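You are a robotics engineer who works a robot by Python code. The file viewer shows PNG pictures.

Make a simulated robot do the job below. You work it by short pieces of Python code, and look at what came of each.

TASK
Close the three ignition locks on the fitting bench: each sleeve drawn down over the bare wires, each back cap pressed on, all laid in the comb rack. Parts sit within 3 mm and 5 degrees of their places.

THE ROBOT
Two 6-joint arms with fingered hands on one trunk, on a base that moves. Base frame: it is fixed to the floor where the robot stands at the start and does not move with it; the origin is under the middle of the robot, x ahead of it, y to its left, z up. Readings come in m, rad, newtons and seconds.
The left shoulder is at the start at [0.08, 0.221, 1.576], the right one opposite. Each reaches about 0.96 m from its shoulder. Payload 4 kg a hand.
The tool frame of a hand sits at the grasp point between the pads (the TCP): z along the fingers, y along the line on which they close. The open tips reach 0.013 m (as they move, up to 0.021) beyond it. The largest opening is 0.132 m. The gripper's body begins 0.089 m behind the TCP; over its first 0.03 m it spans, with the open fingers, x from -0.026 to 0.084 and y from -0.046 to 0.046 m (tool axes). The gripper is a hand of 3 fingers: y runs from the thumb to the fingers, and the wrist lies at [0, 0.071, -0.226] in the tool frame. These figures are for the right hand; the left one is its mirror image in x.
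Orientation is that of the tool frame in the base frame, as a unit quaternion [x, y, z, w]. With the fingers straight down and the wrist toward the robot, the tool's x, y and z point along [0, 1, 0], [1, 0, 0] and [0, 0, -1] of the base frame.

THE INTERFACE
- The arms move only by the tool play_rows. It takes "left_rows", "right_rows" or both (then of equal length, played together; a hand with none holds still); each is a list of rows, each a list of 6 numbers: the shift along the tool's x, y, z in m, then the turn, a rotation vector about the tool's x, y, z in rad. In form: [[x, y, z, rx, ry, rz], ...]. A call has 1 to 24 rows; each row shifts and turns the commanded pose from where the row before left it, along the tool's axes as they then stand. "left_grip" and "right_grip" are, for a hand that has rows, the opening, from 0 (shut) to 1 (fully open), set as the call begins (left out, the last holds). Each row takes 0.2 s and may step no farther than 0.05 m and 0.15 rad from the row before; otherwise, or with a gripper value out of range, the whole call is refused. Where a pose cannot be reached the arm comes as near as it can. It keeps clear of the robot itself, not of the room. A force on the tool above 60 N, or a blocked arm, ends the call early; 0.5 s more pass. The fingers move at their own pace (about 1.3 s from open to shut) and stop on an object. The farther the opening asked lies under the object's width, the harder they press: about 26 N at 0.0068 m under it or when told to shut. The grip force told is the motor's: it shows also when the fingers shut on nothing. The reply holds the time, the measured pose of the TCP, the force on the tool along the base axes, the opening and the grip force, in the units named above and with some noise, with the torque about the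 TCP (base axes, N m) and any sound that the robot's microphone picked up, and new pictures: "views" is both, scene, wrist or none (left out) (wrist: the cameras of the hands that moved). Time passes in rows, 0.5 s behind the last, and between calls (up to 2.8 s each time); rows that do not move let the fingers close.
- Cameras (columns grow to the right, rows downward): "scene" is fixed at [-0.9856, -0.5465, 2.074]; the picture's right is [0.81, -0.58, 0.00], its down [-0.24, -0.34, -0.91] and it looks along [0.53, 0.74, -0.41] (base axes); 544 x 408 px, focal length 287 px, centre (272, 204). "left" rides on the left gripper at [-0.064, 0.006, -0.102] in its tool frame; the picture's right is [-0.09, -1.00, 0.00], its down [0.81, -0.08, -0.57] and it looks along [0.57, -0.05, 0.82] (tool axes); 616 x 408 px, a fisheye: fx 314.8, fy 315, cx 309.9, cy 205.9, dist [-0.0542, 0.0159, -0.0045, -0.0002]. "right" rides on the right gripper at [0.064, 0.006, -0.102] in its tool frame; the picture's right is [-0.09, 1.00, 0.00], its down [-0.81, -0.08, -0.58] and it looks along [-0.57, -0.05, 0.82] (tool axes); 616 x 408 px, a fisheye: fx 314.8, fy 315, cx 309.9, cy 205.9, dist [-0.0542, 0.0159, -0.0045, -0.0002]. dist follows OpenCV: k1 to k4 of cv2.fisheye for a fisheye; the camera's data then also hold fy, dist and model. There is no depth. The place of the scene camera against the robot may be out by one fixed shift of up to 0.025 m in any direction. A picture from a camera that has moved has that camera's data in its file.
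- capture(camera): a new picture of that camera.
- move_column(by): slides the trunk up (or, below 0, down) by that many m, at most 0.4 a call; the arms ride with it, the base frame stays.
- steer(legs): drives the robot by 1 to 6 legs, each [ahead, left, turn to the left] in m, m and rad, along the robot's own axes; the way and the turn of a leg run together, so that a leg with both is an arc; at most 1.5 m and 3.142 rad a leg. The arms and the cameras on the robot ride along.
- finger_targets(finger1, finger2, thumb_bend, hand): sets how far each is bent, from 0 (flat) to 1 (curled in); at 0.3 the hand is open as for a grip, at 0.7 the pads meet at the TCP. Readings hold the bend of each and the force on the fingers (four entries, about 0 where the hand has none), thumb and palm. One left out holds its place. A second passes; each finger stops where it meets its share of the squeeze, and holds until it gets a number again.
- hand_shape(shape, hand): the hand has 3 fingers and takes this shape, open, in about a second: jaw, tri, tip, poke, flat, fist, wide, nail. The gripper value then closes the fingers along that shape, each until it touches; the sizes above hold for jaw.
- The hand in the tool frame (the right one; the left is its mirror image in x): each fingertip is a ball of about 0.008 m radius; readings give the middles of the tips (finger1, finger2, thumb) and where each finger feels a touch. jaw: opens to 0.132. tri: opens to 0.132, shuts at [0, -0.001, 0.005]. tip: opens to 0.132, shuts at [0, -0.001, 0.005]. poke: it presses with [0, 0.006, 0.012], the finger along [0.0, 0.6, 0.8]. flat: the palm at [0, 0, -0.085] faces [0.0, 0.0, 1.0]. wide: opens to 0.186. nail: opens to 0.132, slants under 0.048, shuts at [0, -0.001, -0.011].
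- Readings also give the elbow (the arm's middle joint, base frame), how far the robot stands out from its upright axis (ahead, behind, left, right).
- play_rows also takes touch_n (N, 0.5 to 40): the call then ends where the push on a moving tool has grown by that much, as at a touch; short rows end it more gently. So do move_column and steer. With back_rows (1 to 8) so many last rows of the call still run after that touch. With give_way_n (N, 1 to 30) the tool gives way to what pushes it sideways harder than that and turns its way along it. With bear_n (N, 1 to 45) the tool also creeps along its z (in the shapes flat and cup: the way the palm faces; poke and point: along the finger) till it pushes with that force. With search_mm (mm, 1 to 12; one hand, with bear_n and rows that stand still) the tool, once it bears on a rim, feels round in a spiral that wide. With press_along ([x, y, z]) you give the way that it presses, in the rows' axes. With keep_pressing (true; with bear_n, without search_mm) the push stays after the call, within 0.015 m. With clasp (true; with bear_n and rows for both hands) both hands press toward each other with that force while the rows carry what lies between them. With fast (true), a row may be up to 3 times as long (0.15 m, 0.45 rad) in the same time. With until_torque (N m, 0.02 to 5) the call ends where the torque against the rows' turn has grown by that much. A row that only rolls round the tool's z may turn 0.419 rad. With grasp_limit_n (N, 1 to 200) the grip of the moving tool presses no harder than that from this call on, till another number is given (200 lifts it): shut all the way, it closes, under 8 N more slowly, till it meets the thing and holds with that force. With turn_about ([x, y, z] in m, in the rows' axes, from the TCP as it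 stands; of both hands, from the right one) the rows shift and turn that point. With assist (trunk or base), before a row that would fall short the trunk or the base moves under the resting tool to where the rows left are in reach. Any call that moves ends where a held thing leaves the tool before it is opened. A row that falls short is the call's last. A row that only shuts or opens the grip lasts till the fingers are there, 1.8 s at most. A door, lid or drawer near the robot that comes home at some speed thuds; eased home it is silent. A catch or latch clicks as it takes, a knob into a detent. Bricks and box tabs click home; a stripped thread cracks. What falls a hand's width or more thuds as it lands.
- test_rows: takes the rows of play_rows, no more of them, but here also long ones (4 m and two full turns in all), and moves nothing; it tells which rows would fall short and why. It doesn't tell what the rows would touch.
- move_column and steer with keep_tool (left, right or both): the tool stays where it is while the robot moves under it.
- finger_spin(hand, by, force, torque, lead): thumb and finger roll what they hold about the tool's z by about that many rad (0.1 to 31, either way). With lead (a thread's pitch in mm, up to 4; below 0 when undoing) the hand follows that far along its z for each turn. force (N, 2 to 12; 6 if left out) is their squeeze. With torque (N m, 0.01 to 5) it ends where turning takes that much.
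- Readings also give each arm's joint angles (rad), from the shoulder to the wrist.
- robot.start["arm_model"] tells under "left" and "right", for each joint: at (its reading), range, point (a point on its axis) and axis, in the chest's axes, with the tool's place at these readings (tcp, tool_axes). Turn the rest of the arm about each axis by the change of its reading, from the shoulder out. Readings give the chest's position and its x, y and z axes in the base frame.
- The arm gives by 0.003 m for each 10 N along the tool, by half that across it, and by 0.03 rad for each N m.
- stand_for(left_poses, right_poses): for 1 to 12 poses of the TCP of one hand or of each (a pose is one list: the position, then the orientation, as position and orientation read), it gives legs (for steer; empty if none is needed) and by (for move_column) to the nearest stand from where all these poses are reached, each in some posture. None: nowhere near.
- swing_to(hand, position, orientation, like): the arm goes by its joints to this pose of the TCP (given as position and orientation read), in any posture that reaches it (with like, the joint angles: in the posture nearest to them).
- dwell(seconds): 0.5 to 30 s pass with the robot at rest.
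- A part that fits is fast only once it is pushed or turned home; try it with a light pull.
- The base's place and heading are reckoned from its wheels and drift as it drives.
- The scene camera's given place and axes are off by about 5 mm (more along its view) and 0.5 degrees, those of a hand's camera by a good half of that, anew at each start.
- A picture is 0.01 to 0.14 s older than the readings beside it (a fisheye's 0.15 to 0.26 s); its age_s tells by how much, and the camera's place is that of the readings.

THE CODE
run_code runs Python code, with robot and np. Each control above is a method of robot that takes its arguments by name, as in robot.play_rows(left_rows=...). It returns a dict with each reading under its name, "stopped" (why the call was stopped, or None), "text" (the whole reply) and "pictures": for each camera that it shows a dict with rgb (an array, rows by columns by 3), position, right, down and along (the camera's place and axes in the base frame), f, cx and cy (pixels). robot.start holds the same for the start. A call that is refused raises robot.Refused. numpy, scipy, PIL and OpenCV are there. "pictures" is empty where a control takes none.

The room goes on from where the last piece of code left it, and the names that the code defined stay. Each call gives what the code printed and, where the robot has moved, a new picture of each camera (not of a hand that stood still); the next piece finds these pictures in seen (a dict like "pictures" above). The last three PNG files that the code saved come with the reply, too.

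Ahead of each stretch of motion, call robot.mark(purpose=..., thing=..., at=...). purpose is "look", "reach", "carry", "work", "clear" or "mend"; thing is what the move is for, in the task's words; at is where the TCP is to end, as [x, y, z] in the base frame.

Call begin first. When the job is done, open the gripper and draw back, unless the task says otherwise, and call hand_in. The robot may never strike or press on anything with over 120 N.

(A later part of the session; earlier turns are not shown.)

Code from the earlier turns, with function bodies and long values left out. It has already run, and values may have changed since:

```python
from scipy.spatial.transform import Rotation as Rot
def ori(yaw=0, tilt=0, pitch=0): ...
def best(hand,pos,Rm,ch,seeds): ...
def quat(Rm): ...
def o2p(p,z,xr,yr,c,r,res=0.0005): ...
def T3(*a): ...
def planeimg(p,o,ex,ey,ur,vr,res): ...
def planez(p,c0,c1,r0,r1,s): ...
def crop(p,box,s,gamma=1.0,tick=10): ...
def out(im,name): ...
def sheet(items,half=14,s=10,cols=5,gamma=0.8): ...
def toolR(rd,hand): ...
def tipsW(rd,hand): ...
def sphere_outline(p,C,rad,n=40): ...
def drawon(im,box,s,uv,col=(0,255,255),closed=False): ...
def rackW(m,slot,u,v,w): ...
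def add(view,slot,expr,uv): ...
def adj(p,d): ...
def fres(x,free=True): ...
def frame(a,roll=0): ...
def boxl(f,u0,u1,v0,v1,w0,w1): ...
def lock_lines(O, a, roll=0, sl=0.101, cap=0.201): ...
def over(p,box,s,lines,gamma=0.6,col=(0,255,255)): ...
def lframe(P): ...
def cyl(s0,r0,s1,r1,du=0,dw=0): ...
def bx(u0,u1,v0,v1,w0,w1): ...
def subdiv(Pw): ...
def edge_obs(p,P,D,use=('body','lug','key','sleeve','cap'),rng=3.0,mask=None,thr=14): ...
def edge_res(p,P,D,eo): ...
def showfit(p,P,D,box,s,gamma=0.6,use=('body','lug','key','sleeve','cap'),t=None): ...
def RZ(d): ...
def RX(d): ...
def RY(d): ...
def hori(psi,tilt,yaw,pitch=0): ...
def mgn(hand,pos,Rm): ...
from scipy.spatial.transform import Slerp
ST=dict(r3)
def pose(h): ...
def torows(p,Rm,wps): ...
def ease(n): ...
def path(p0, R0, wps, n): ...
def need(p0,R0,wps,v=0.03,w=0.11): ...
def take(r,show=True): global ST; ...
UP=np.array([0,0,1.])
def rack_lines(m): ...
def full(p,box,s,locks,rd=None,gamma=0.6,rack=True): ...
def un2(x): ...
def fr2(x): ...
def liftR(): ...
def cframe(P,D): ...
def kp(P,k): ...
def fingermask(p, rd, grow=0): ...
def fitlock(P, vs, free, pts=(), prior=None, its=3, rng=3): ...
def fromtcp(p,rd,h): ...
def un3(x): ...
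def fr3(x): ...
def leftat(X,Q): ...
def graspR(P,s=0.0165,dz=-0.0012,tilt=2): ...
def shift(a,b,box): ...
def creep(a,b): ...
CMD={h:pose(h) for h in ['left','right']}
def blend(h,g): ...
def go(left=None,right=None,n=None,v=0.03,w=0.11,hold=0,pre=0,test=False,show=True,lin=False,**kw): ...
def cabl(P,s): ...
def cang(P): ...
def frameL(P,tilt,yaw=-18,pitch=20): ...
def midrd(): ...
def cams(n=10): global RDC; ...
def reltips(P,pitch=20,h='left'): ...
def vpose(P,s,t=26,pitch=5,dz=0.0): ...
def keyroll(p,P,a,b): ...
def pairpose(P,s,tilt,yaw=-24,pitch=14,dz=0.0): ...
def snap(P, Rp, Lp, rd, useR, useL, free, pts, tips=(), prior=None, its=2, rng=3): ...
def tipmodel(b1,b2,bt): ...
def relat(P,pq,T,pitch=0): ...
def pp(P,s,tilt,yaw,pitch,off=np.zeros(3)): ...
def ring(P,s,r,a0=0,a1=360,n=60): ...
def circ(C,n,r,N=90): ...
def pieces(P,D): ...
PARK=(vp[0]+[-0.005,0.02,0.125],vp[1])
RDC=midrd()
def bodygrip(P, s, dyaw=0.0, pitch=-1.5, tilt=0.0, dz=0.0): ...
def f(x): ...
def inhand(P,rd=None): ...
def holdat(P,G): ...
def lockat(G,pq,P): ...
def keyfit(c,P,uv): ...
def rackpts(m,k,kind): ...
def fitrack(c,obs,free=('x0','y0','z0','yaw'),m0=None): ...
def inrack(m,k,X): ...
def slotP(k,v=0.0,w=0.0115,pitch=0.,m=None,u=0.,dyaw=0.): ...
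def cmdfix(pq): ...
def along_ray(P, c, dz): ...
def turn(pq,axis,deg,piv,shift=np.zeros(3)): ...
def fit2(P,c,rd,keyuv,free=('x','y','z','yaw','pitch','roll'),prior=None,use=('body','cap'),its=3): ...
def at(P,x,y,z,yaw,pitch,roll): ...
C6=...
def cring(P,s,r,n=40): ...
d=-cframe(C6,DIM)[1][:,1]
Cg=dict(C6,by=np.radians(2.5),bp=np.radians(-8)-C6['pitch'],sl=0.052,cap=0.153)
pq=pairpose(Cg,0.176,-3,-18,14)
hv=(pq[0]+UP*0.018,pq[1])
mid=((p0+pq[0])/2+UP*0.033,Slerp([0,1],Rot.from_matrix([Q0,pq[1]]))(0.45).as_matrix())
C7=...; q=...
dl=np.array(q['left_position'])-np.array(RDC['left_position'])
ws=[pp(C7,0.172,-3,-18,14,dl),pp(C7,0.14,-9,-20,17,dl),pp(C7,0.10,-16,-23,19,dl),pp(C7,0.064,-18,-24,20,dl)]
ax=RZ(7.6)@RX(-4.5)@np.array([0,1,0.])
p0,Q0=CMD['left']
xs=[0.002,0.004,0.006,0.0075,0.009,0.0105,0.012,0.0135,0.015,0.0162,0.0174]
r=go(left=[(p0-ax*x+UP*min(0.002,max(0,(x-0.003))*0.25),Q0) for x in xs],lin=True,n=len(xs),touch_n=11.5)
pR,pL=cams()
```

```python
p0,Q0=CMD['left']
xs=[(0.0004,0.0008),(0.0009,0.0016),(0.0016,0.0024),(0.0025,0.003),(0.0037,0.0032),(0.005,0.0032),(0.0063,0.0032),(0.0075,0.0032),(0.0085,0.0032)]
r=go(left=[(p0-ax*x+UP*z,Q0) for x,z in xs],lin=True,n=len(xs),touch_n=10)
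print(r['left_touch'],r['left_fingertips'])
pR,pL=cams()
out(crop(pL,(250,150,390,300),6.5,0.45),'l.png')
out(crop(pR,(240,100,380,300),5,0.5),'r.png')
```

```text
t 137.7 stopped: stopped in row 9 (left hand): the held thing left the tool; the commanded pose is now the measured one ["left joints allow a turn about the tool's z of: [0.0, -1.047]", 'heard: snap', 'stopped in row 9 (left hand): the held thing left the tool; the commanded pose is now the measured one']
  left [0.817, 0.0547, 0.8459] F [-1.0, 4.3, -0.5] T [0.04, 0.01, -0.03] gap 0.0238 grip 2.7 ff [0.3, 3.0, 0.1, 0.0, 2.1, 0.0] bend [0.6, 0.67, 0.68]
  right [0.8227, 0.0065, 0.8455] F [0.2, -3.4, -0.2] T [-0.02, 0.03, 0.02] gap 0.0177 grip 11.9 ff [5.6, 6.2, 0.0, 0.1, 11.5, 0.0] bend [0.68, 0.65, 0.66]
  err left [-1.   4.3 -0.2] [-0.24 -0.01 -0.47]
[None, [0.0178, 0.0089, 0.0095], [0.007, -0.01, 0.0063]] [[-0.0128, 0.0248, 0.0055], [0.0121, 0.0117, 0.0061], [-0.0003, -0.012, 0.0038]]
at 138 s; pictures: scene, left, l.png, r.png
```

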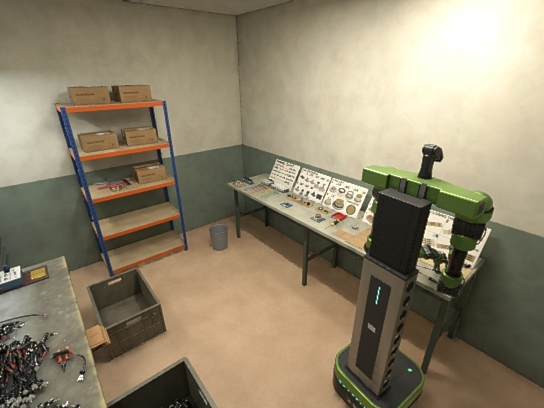

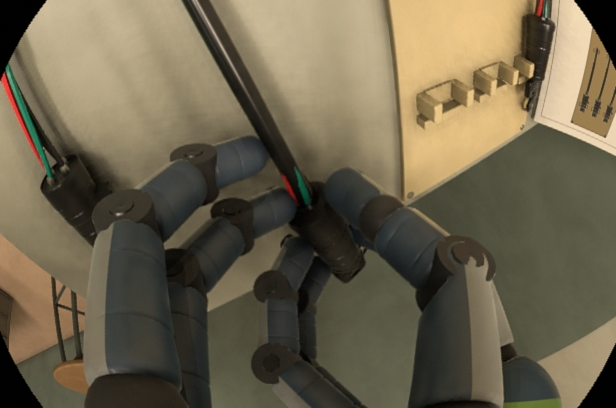

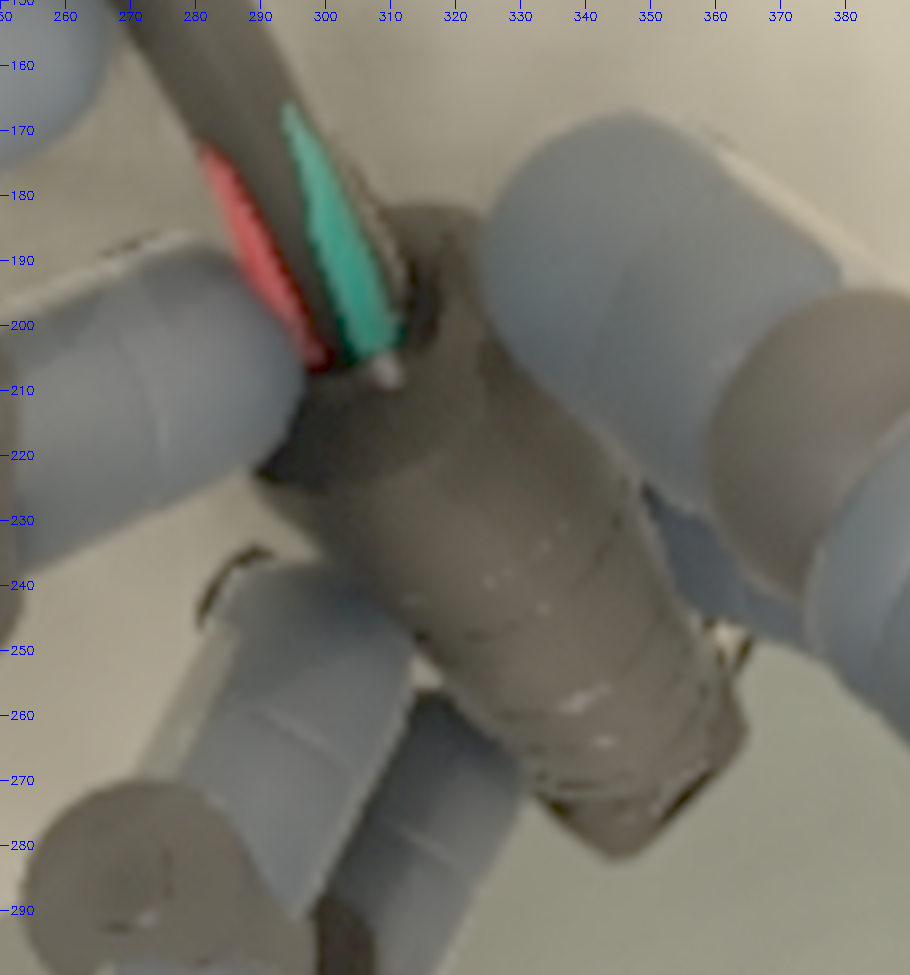

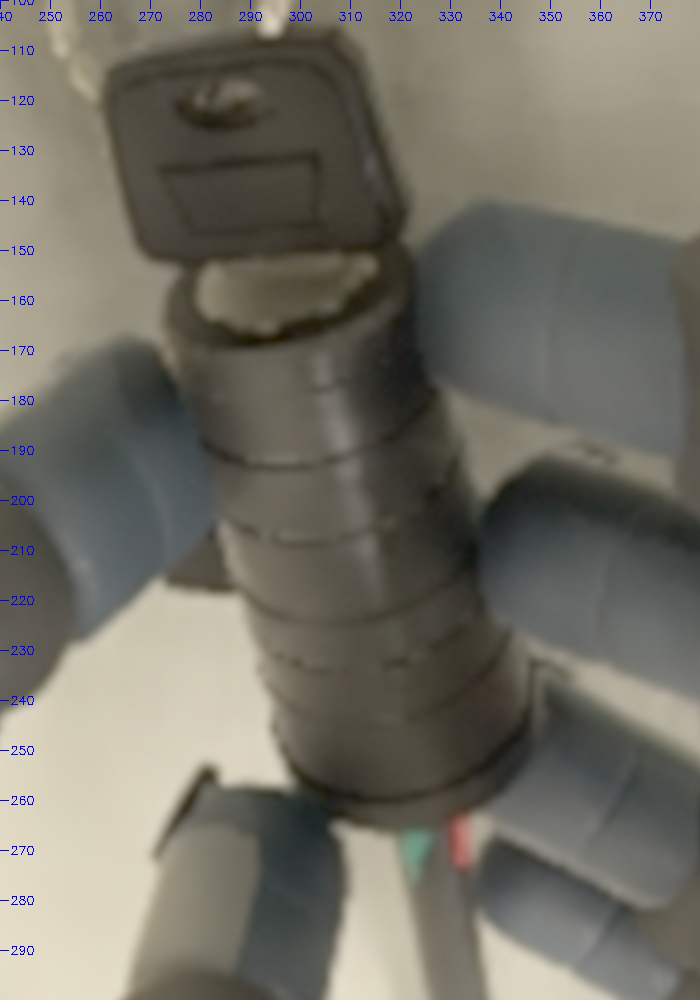

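```python
p0,Q0=CMD['left']
tg=p0+RZ(9)@RX(-7)@np.array([0,1,0.])*0.016
robot.mark(purpose='clear',thing='back cap of the second ignition lock',at=tg.tolist())
r=go(left=[(tg,Q0)],n=3)
CMD['right']=pose('right')
pR,pL=cams()
out(crop(pL,(250,150,390,310),6,0.45),'l.png')
out(crop(pR,(240,100,380,300),5,0.5),'r.png')
print(r['right_touch'],r['right_fingertips'])
```

```text
t 138.6 stopped: stopped in row 3 (left hand): the held thing left the tool; the commanded pose is now the measured one ["left joints allow a turn about the tool's z of: [0.0, -1.047]", 'stopped in row 3 (left hand): the held thing left the tool; the commanded pose is now the measured one']
  left [0.8174, 0.0585, 0.8451] F [-0.7, 0.9, -0.3] T [-0.01, 0.03, -0.03] gap 0.0237 grip 0.9 ff [0.1, 2.0, 0.0, 0.1, 0.0, 0.1] bend [0.6, 0.71, 0.68]
  right [0.8238, 0.006, 0.8468] F [0.4, -1.3, -0.3] T [-0.01, 0.0, -0.03] gap 0.018 grip 11.5 ff [5.3, 5.5, 0.0, 0.0, 12.1, 0.1] bend [0.68, 0.66, 0.66]
  err left [  2.9 -11.9   1.1] [-0.03  0.02  0.16]
[[0.0109, 0.0084, 0.0029], [-0.0114, 0.0105, 0.0036], [0.0, -0.0114, 0.0053]] [[0.0116, 0.013, 0.0038], [-0.0116, 0.0182, 0.0033], [-0.0001, -0.0169, 0.0055]]
at 139 s; pictures: scene, l.png, r.png
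```

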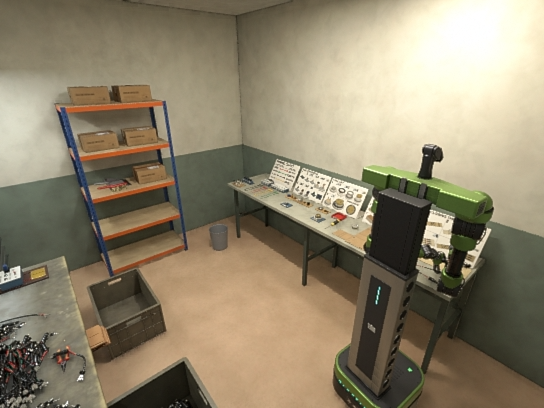

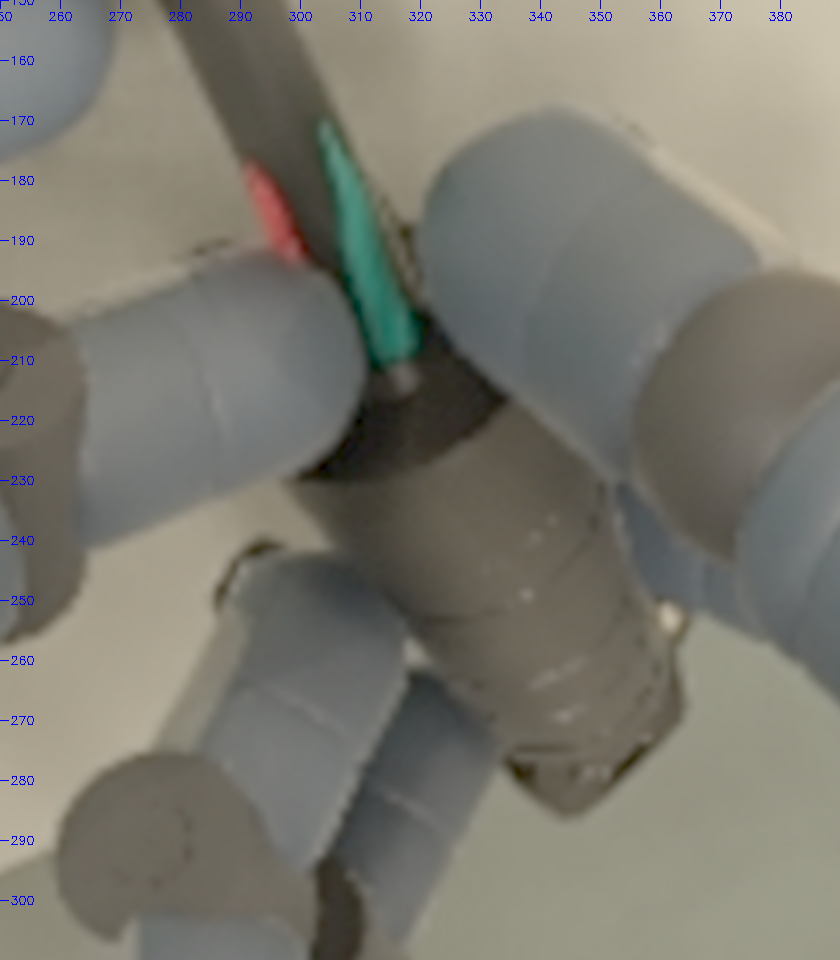

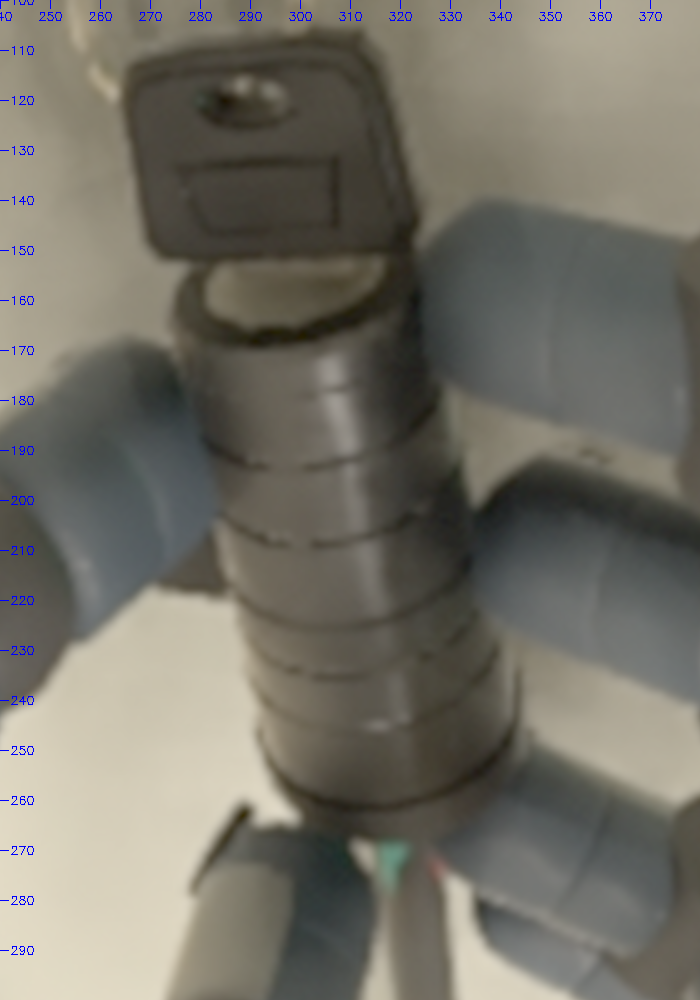

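```python
P=dict(C7,shut=1,x=0.8268,y=-0.006,z=0.845,yaw=np.radians(9),pitch=np.radians(-5))
C8=fit2(P,pR,RDC,[(275.5,133.3),(307.5,131.5),(280.5,147),(307.5,145.3)],prior=dict(z=0.0015))
O,Rm=lframe(dict(C8,roll=0)); print((tipsW(RDC,'right')-O)@Rm*1000)
out(full(pR,(240,100,380,300),4.5,[C8],RDC,gamma=0.5,rack=False),'r.png'); out(full(pL,(250,150,390,310),5,[C8],RDC,gamma=0.45,rack=False),'l.png')
G=inhand(C8); S=at(C8,C8['x']-0.002,C8['y']+0.003,0.8142,7.5,0,-2); pq=holdat(S,G)
print(mgn('right',*pq),pq[0]+np.array(ST['right_fingertips'])@pq[1].T, np.degrees(np.arcsin(-pq[1][2,1])))
```

```text
{'x': 0.8278, 'y': -0.0082, 'z': 0.846, 'yaw': 9.7, 'pitch': -6.1, 'roll': -10.5} rms 0.57
[[-15.2929   4.3221  -2.6717]
 [-18.9516  27.6126   0.4424]
 [ 15.3149  14.1512  -3.259 ]]
0.1698810195710383 [[ 0.8106 -0.0029  0.8093]
 [ 0.8036  0.0197  0.8118]
 [ 0.8395  0.0108  0.8132]] 8.071662702984376
at 139 s; pictures: r.png, l.png
```

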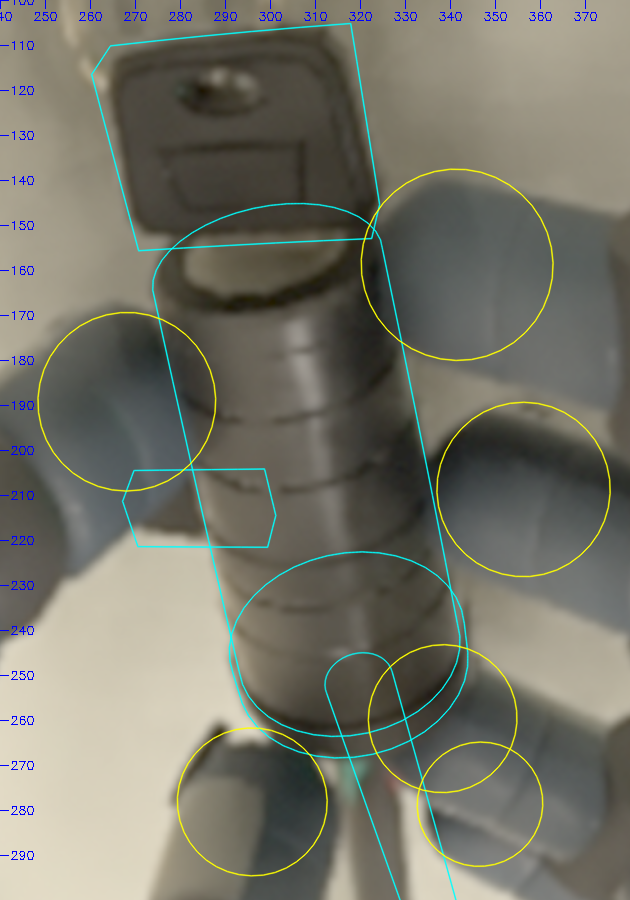

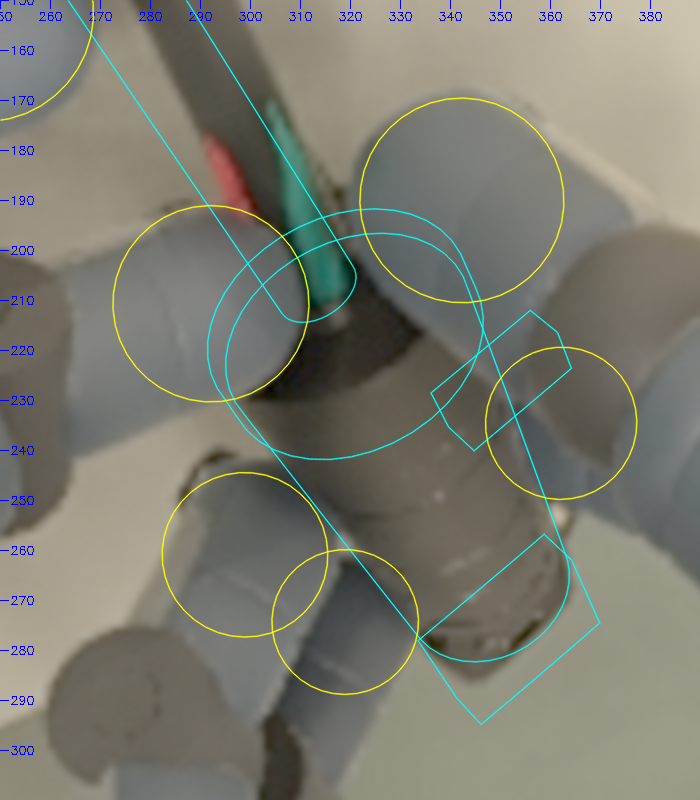

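```python
S=at(C8,C8['x']-0.003,C8['y']+0.004,0.8153,7.5,-2,-5); pq=holdat(S,G)
print(mgn('right',*pq),(pq[0]+np.array(ST['right_fingertips'])@pq[1].T)[:,2])
pl,Ql=CMD['left']
robot.mark(purpose='carry',thing='second ignition lock (set down to grip it for the comb rack)',at=pq[0].tolist())
r=go(left=[(pl+ax*0.015+UP*0.012,Ql),(pl+ax*0.03+UP*0.045,Ql),PARK],right=[pq],n=9,pre=1,left_grip=0.28)
print(r['right_touch'],r['right_fingertips'])
pR,pL=cams()
Pn=lockat(G,(RDC['right_position'],toolR(RDC,'right')),dict(C8,by=0.,bp=0.))
out(full(pR,(200,60,420,400),3,[Pn],RDC,gamma=0.5,rack=False),'r.png'); out(full(pL,(240,0,360,170),5.5,[Pn],RDC,gamma=0.45,rack=False),'l.png')
```

```text
0.18098020913695034 [0.811 0.813 0.813]
t 141.6 stopped: None ["left joints allow a turn about the tool's z of: [0.175, -1.396]", "right joints allow a turn about the tool's z of: [1.92, 0.0]"]
  left [0.797, 0.1593, 0.9612] F [-0.3, 0.4, 0.4] T [-0.01, 0.04, -0.03] gap 0.037 grip 0.1 ff [0.0, 0.1, 0.0, 0.0, 0.0, 0.0] bend [0.59, 0.59, 0.59]
  right [0.821, 0.0119, 0.8162] F [0.9, -0.4, 0.4] T [0.03, 0.01, 0.02] gap 0.018 grip 11.8 ff [5.5, 6.0, 0.1, 0.0, 11.9, 0.0] bend [0.68, 0.66, 0.66]
  err left [-2.4 -1.5  0.7] [ 0.2  -0.07  0.12]
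  err right [-0.2  1.9 -0.7] [-0.22 -0.    0.1 ]
[[0.011, 0.0075, 0.0027], [-0.0115, 0.0105, 0.0022], [0.0004, -0.0109, 0.0052]] [[0.0116, 0.013, 0.0038], [-0.0116, 0.0182, 0.0033], [-0.0001, -0.0169, 0.0055]]
at 142 s; pictures: scene, right, left, r.png, l.png
```

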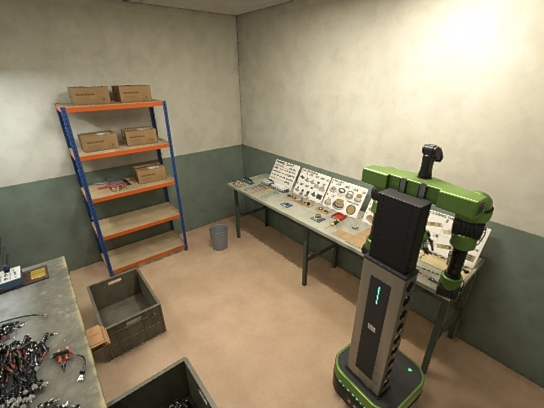

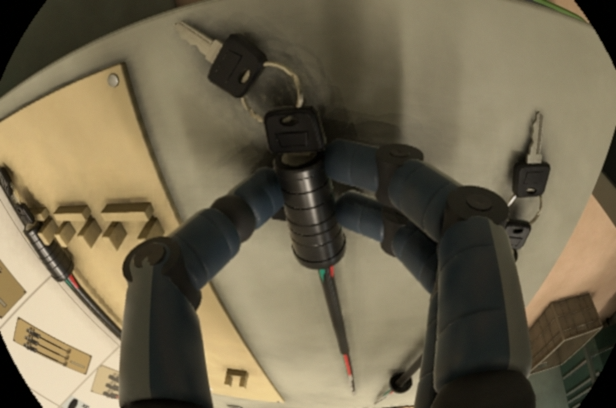

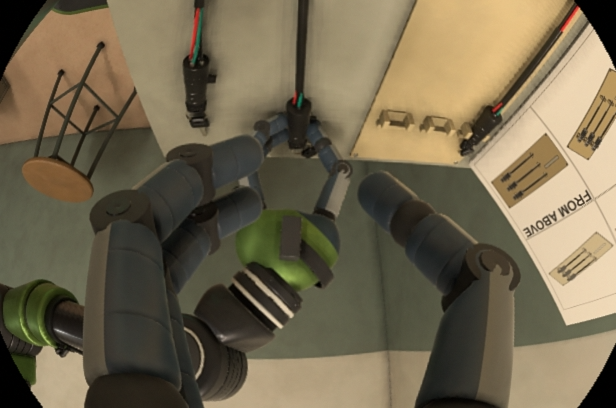

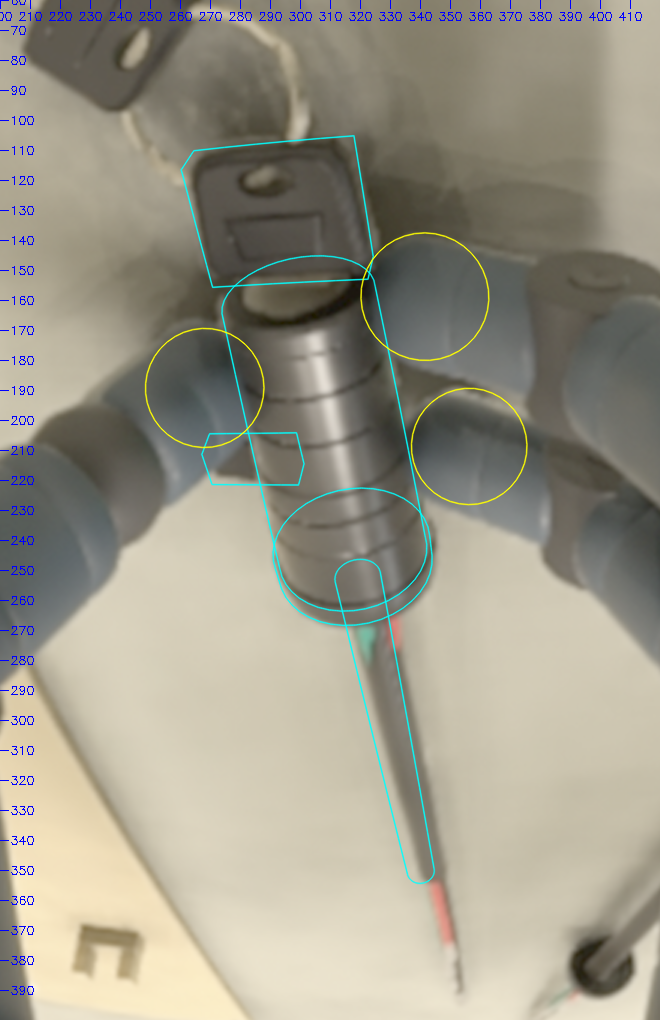

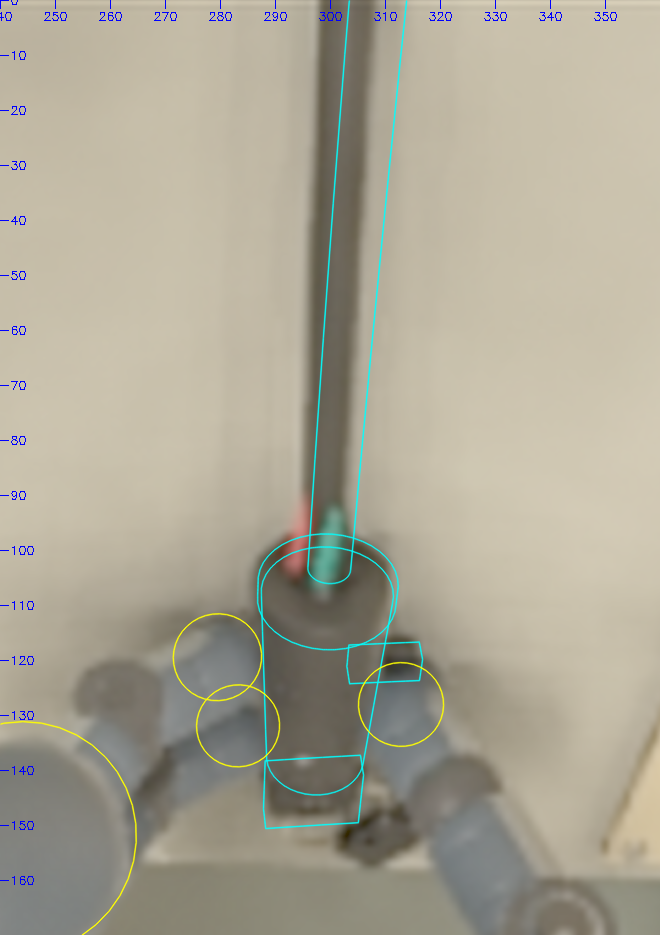

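```python
C9=dict(Pn,z=0.8138,pitch=0.,yaw=np.radians(8.3),bp=np.radians(-1.5),y=Pn['y']+0.0005)
g1=bodygrip(C9,0.0365,3,-4,-0.5,0.0008)
robot.mark(purpose='reach',thing='second ignition lock (capped end, for the comb rack)',at=g1[0].tolist())
r=take(robot.finger_targets(finger1=0.65,finger2=0.622,thumb_bend=0.622,hand='right'))
g0=bodygrip(C9,0.016,1,0,0.5,0.002)
r=go(right=[g0,g0]+path(*g0,[g1],4),lin=True,n=6,right_grip=0.32)
pR,pL=cams()
out(full(pR,(180,20,440,400),2.7,[C9],RDC,gamma=0.45,rack=False),'r.png'); out(crop(pR,(240,20,360,180),6,0.4),'r2.png')
```

```text
t 142.8 stopped: None []
  left [0.7971, 0.1593, 0.9613] F [0.1, -0.3, -0.3] T [0.03, 0.01, -0.01] gap 0.037 grip 0.1 ff [0.0, 0.1, 0.1, 0.1, 0.1, 0.1] bend [0.59, 0.59, 0.59]
  right [0.8209, 0.0121, 0.8162] F [-0.7, -0.3, 0.3] T [-0.03, 0.01, -0.02] gap 0.0259 grip 0.0 ff [0.4, 0.0, 0.0, 0.1, 0.0, 0.0] bend [0.65, 0.62, 0.62]
t 144.4 stopped: None ["right joints allow a turn about the tool's z of: [1.745, 0.0]"]
  left [0.7977, 0.1582, 0.9614] F [-0.2, 0.5, 1.1] T [0.03, 0.0, 0.01] gap 0.037 grip 0.1 ff [0.0, 0.0, 0.0, 0.0, 0.1, 0.1] bend [0.59, 0.59, 0.59]
  right [0.8191, 0.0344, 0.8199] F [-0.2, 0.6, -0.3] T [0.0, 0.02, -0.01] gap 0.0417 grip 0.0 ff [0.1, 0.0, 0.1, 0.1, 0.0, 0.1] bend [0.57, 0.57, 0.57]
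  err right [-0.2  0.9  0.3] [-0.31 -0.15 -0.09]
at 144 s; pictures: scene, right, r.png, r2.png
```

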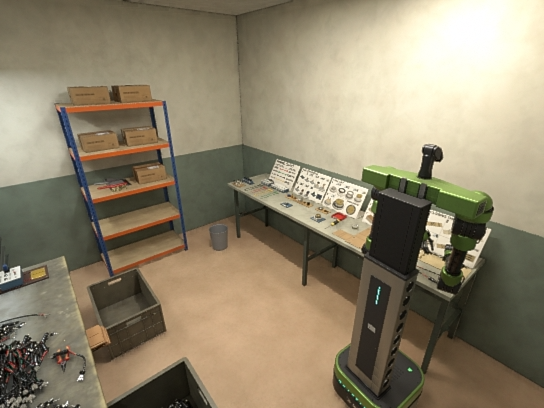

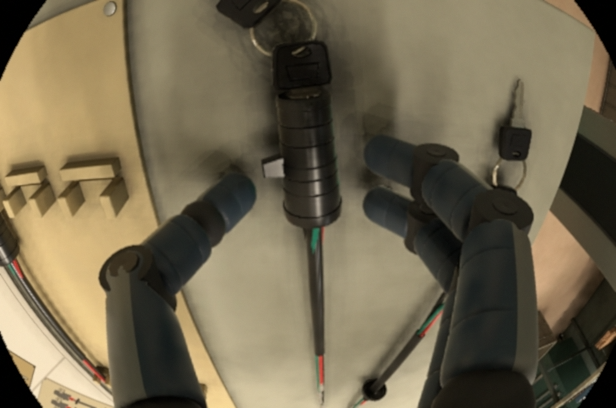

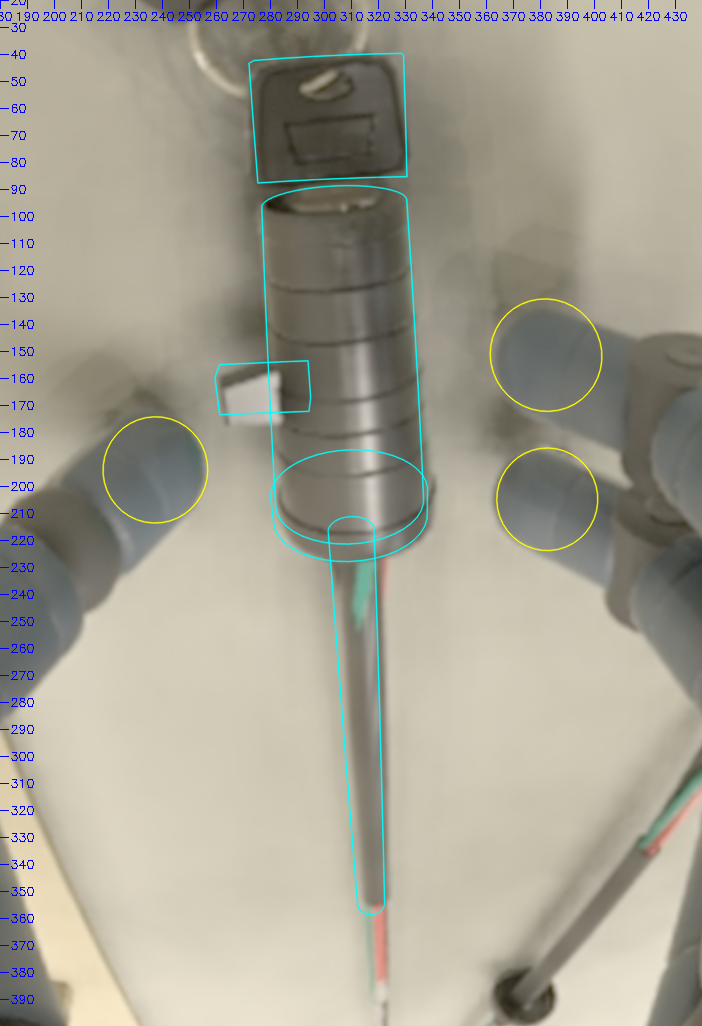

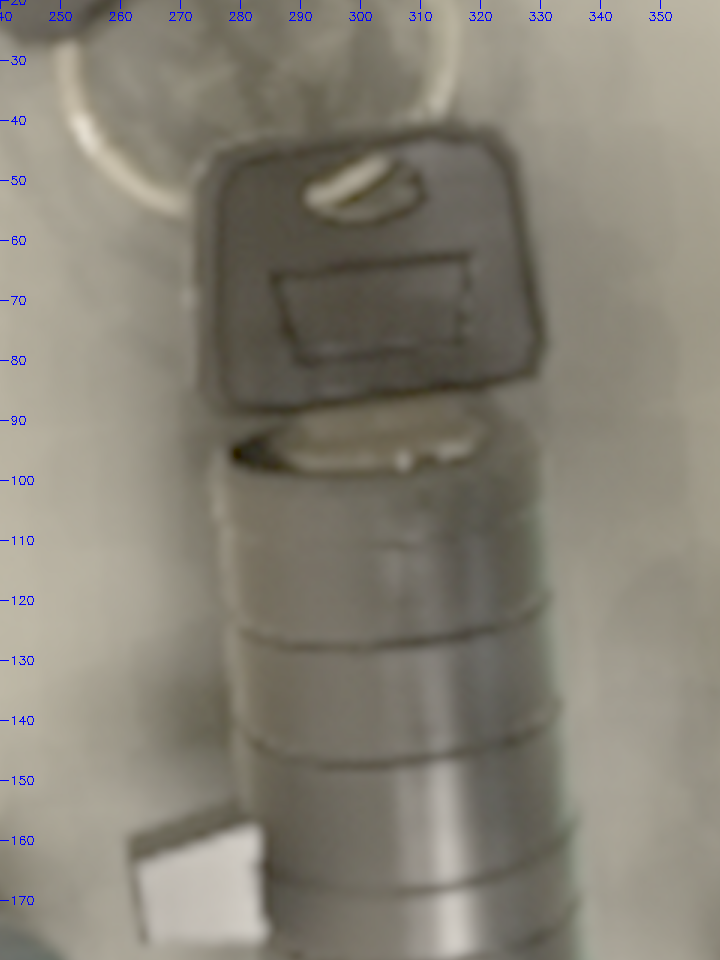

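```python
C10=fit2(dict(C9,roll=np.radians(10)),pR,RDC,[(285.5,66),(318,62.5),(290,80.5),(316.5,77.5)],free=('x','y','yaw','roll'),prior=dict(roll=0.5))
C11=fitlock(C10,[(pR,('body','cap','lug','sleeve'),fingermask(pR,RDC)),(pL,('sleeve',),fingermask(pL,RDC))],['x','y','yaw','roll','by','bp'])
O,Rm=lframe(dict(C11,roll=0)); print((tipsW(RDC,'right')-O)@Rm*1000)
out(full(pR,(220,20,400,260),4,[C11],RDC,gamma=0.45,rack=False),'r.png'); out(full(pL,(260,80,340,170),9,[C11],RDC,gamma=0.45,rack=False),'l.png')
```

```text
{'x': 0.825, 'y': -0.0022, 'yaw': 10.1, 'roll': 12.7} rms 0.41
{'x': 0.8255, 'y': -0.0023, 'z': 0.8138, 'yaw': 10.8, 'pitch': 0.0, 'roll': 11.2, 'sl': 0.0526, 'cap': 0.1538, 'cu': 0.0, 'cw': 0.0, 'by': -1.3, 'bp': -4.2, 'shut': 1.0} rms 0.39 [198, 62]
[[-28.498   23.8589   2.7507]
 [-29.4594  48.556    2.8904]
 [ 29.8588  37.1757  -0.0362]]
at 144 s; pictures: r.png, l.png
```

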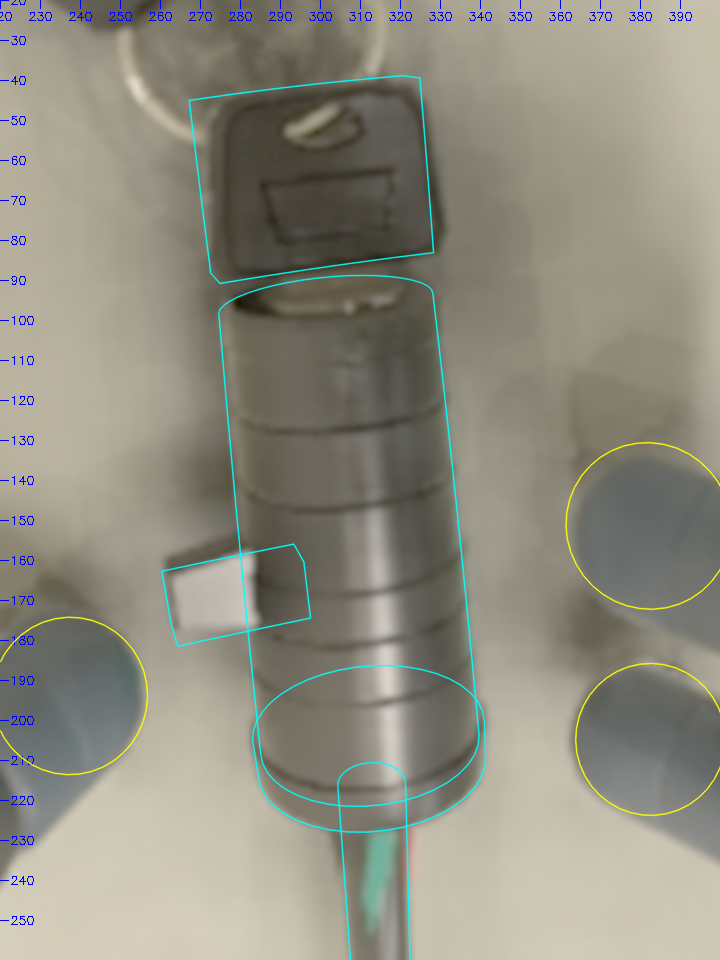

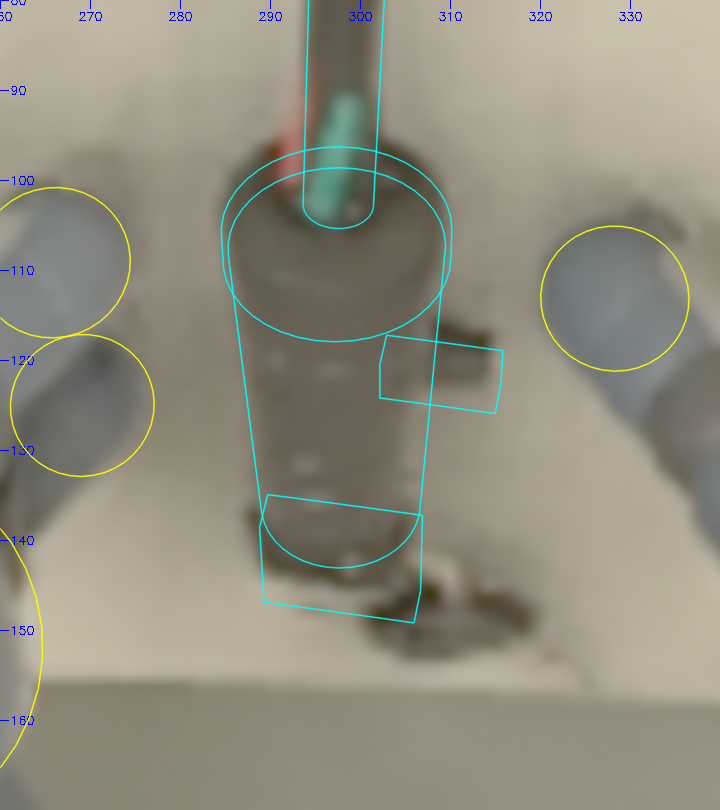

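```python
out(crop(pL,(280,85,400,215),7.5,0.6),'l.png'); out(crop(pR,(90,150,280,320),5,0.5),'r.png')
```

```text
at 144 s; pictures: l.png, r.png
```

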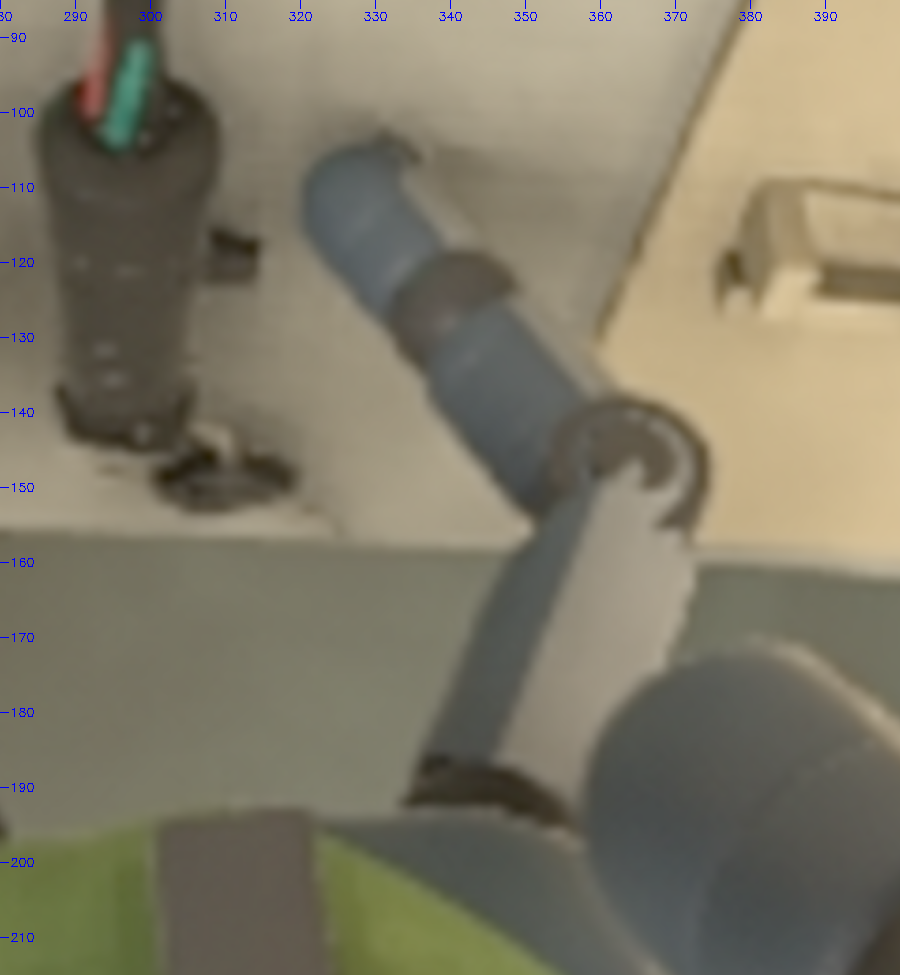

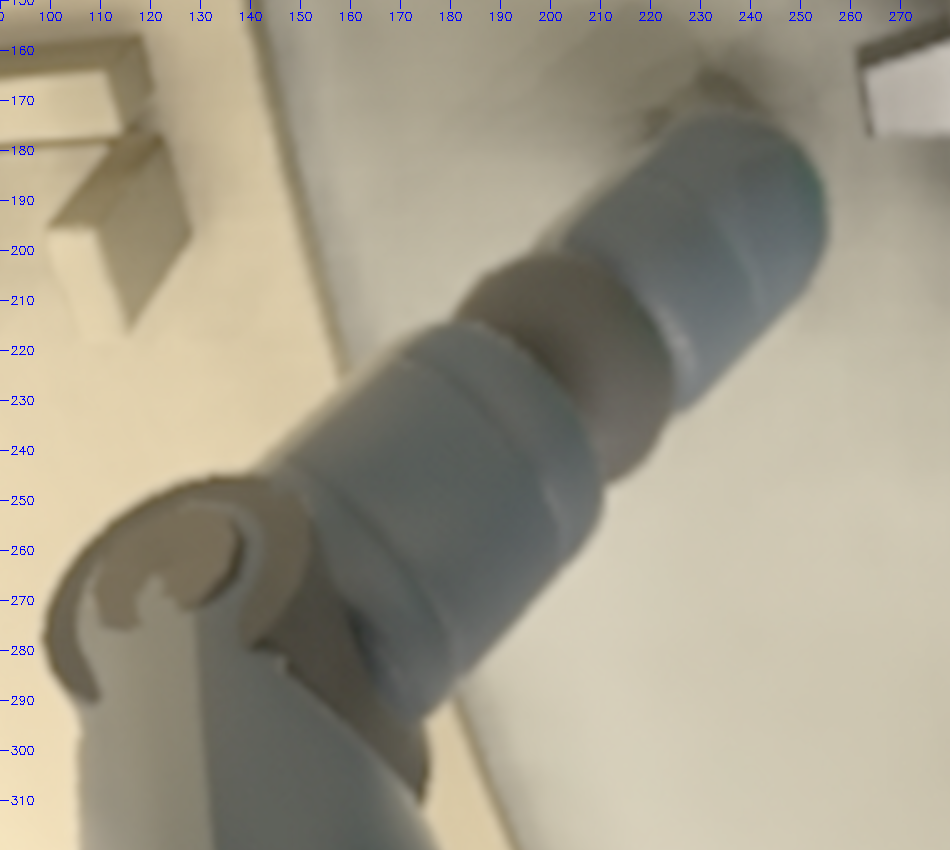

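```python
C12=dict(C11,x=0.8250,yaw=np.radians(9.9),z=0.8133)
g=bodygrip(C12,0.0374,2.6,2,0.5,0.0010); g=cmdfix((g[0]+lframe(dict(C12,roll=0))[1][:,0]*0.002,g[1])); print(mgn('right',*g),g[0]-CMD['right'][0])
r=go(right=[g],n=3,right_grip=0.25,grasp_limit_n=14)
pR,pL=cams()
C13=fitlock(C12,[(pR,('body','cap','lug'),fingermask(pR,RDC))],['x','y','yaw'])
O,Rm=lframe(dict(C13,roll=0)); print((tipsW(RDC,'right')-O)@Rm*1000)
out(full(pR,(200,20,420,260),4,[C13],RDC,gamma=0.45,rack=False),'r.png')
```

```text
0.05783424601721299 [ 0.0007  0.0006 -0.0005]
t 145.5 stopped: None ["right joints allow a turn about the tool's z of: [1.92, 0.0]"]
  left [0.7975, 0.1581, 0.9613] F [0.0, -0.1, -0.9] T [0.01, -0.03, -0.01] gap 0.037 grip 0.1 ff [0.1, 0.0, 0.0, 0.0, 0.0, 0.1] bend [0.59, 0.59, 0.59]
  right [0.8205, 0.0355, 0.8191] F [0.3, 0.0, 0.0] T [0.0, -0.02, 0.0] gap 0.0328 grip 0.1 ff [0.1, 0.0, 0.1, 0.1, 0.1, 0.0] bend [0.6, 0.6, 0.6]
  err right [ 0.5  1.2 -0.1] [0.25 0.12 0.21]
{'x': 0.8271, 'y': -0.0013, 'z': 0.8133, 'yaw': 11.0, 'pitch': 0.0, 'roll': 11.2, 'sl': 0.0526, 'cap': 0.1538, 'cu': 0.0, 'cw': 0.0, 'by': -1.3, 'bp': -4.2, 'shut': 1.0} rms 0.50 [92]
[[-24.3231  25.0193   0.024 ]
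 [-25.36    46.7059  -0.3692]
 [ 25.5893  38.8921   3.6923]]
at 146 s; pictures: scene, right, r.png
```

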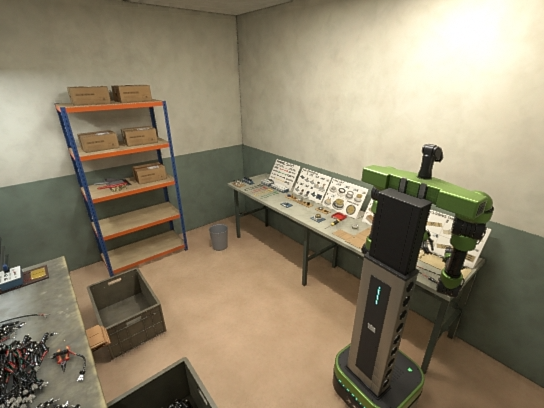

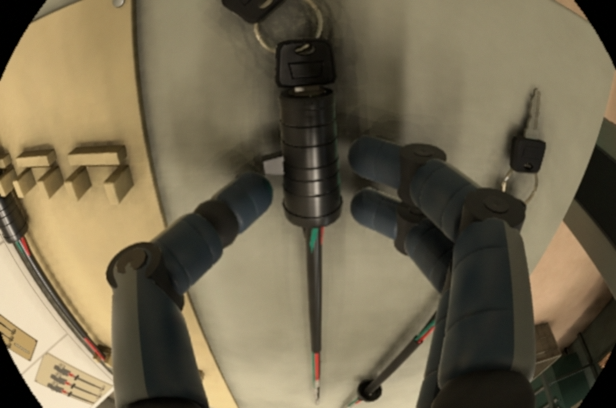

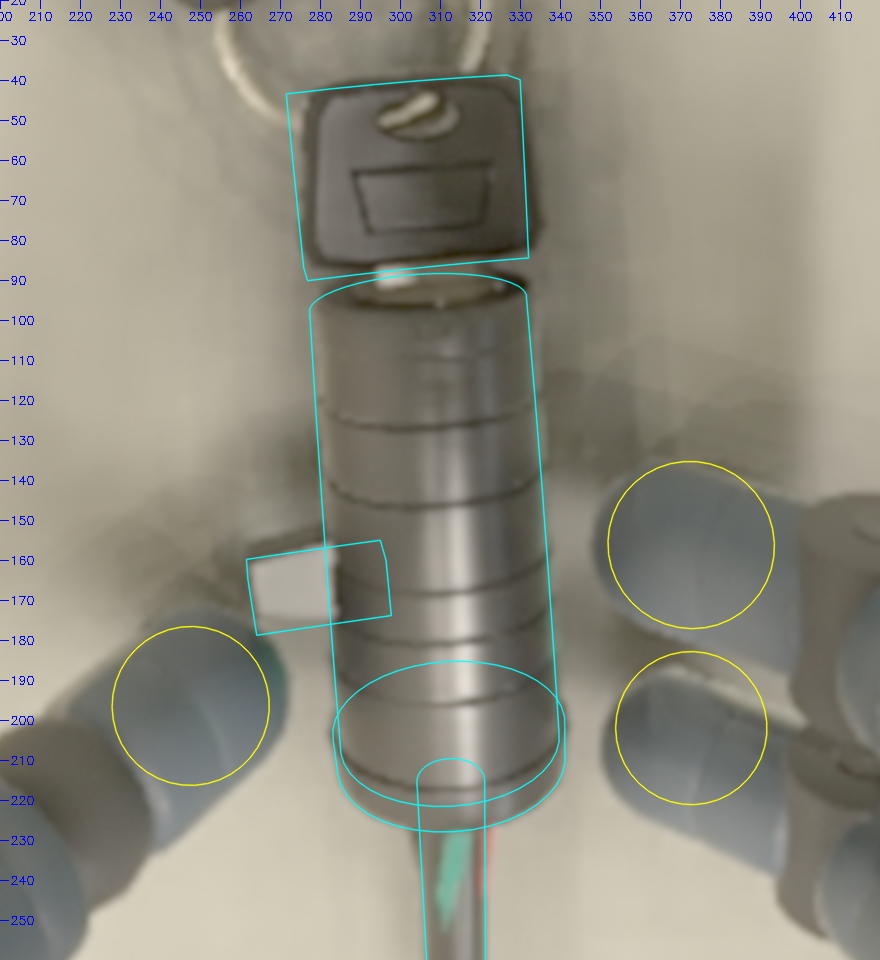

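```python
p0,Q0=CMD['right']
r=go(right=[(p0+Rm[:,0]*0.0024-UP*0.0006+Rm[:,1]*0.0003,Q0)],n=2)
r=take(robot.finger_targets(finger1=0.75,finger2=0.75,thumb_bend=0.75,hand='right'))
print(r['right_touch'],r['right_fingertips'])
pR,pL=cams()
out(crop(pR,(210,20,410,260),4.2,0.42),'r.png'); out(crop(pL,(260,80,340,170),9,0.45),'l.png')
```

```text
t 146.2 stopped: None ["right joints allow a turn about the tool's z of: [1.92, 0.0]"]
  left [0.7977, 0.1581, 0.9613] F [-0.5, -0.5, 0.0] T [0.0, -0.04, 0.01] gap 0.037 grip 0.1 ff [0.0, 0.0, 0.0, 0.0, 0.0, 0.0] bend [0.59, 0.59, 0.59]
  right [0.821, 0.0356, 0.8178] F [-0.3, -0.6, -0.1] T [-0.01, 0.0, -0.02] gap 0.0318 grip 0.1 ff [0.1, 0.1, 0.1, 0.0, 0.0, 0.0] bend [0.6, 0.6, 0.6]
  err right [-1.4  0.3 -0.8] [0.18 0.26 0.17]
t 147.5 stopped: None []
  left [0.7975, 0.1581, 0.9614] F [0.2, -0.2, -0.6] T [-0.01, 0.0, 0.0] gap 0.037 grip 0.0 ff [0.0, 0.0, 0.0, 0.1, 0.1, 0.0] bend [0.59, 0.59, 0.59]
  right [0.822, 0.0342, 0.8185] F [-0.1, -1.7, 1.9] T [0.0, 0.0, -0.03] gap 0.0223 grip 9.9 ff [5.0, 5.5, 0.0, 0.1, 10.0, 0.1] bend [0.65, 0.66, 0.66]
[[0.0119, 0.011, 0.0049], [-0.0117, 0.0099, 0.0052], [-0.0002, -0.0131, 0.007]] [[0.0118, 0.0154, 0.0038], [-0.0116, 0.0152, 0.0032], [-0.0003, -0.0188, 0.0066]]
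at 148 s; pictures: scene, right, r.png, l.png
```

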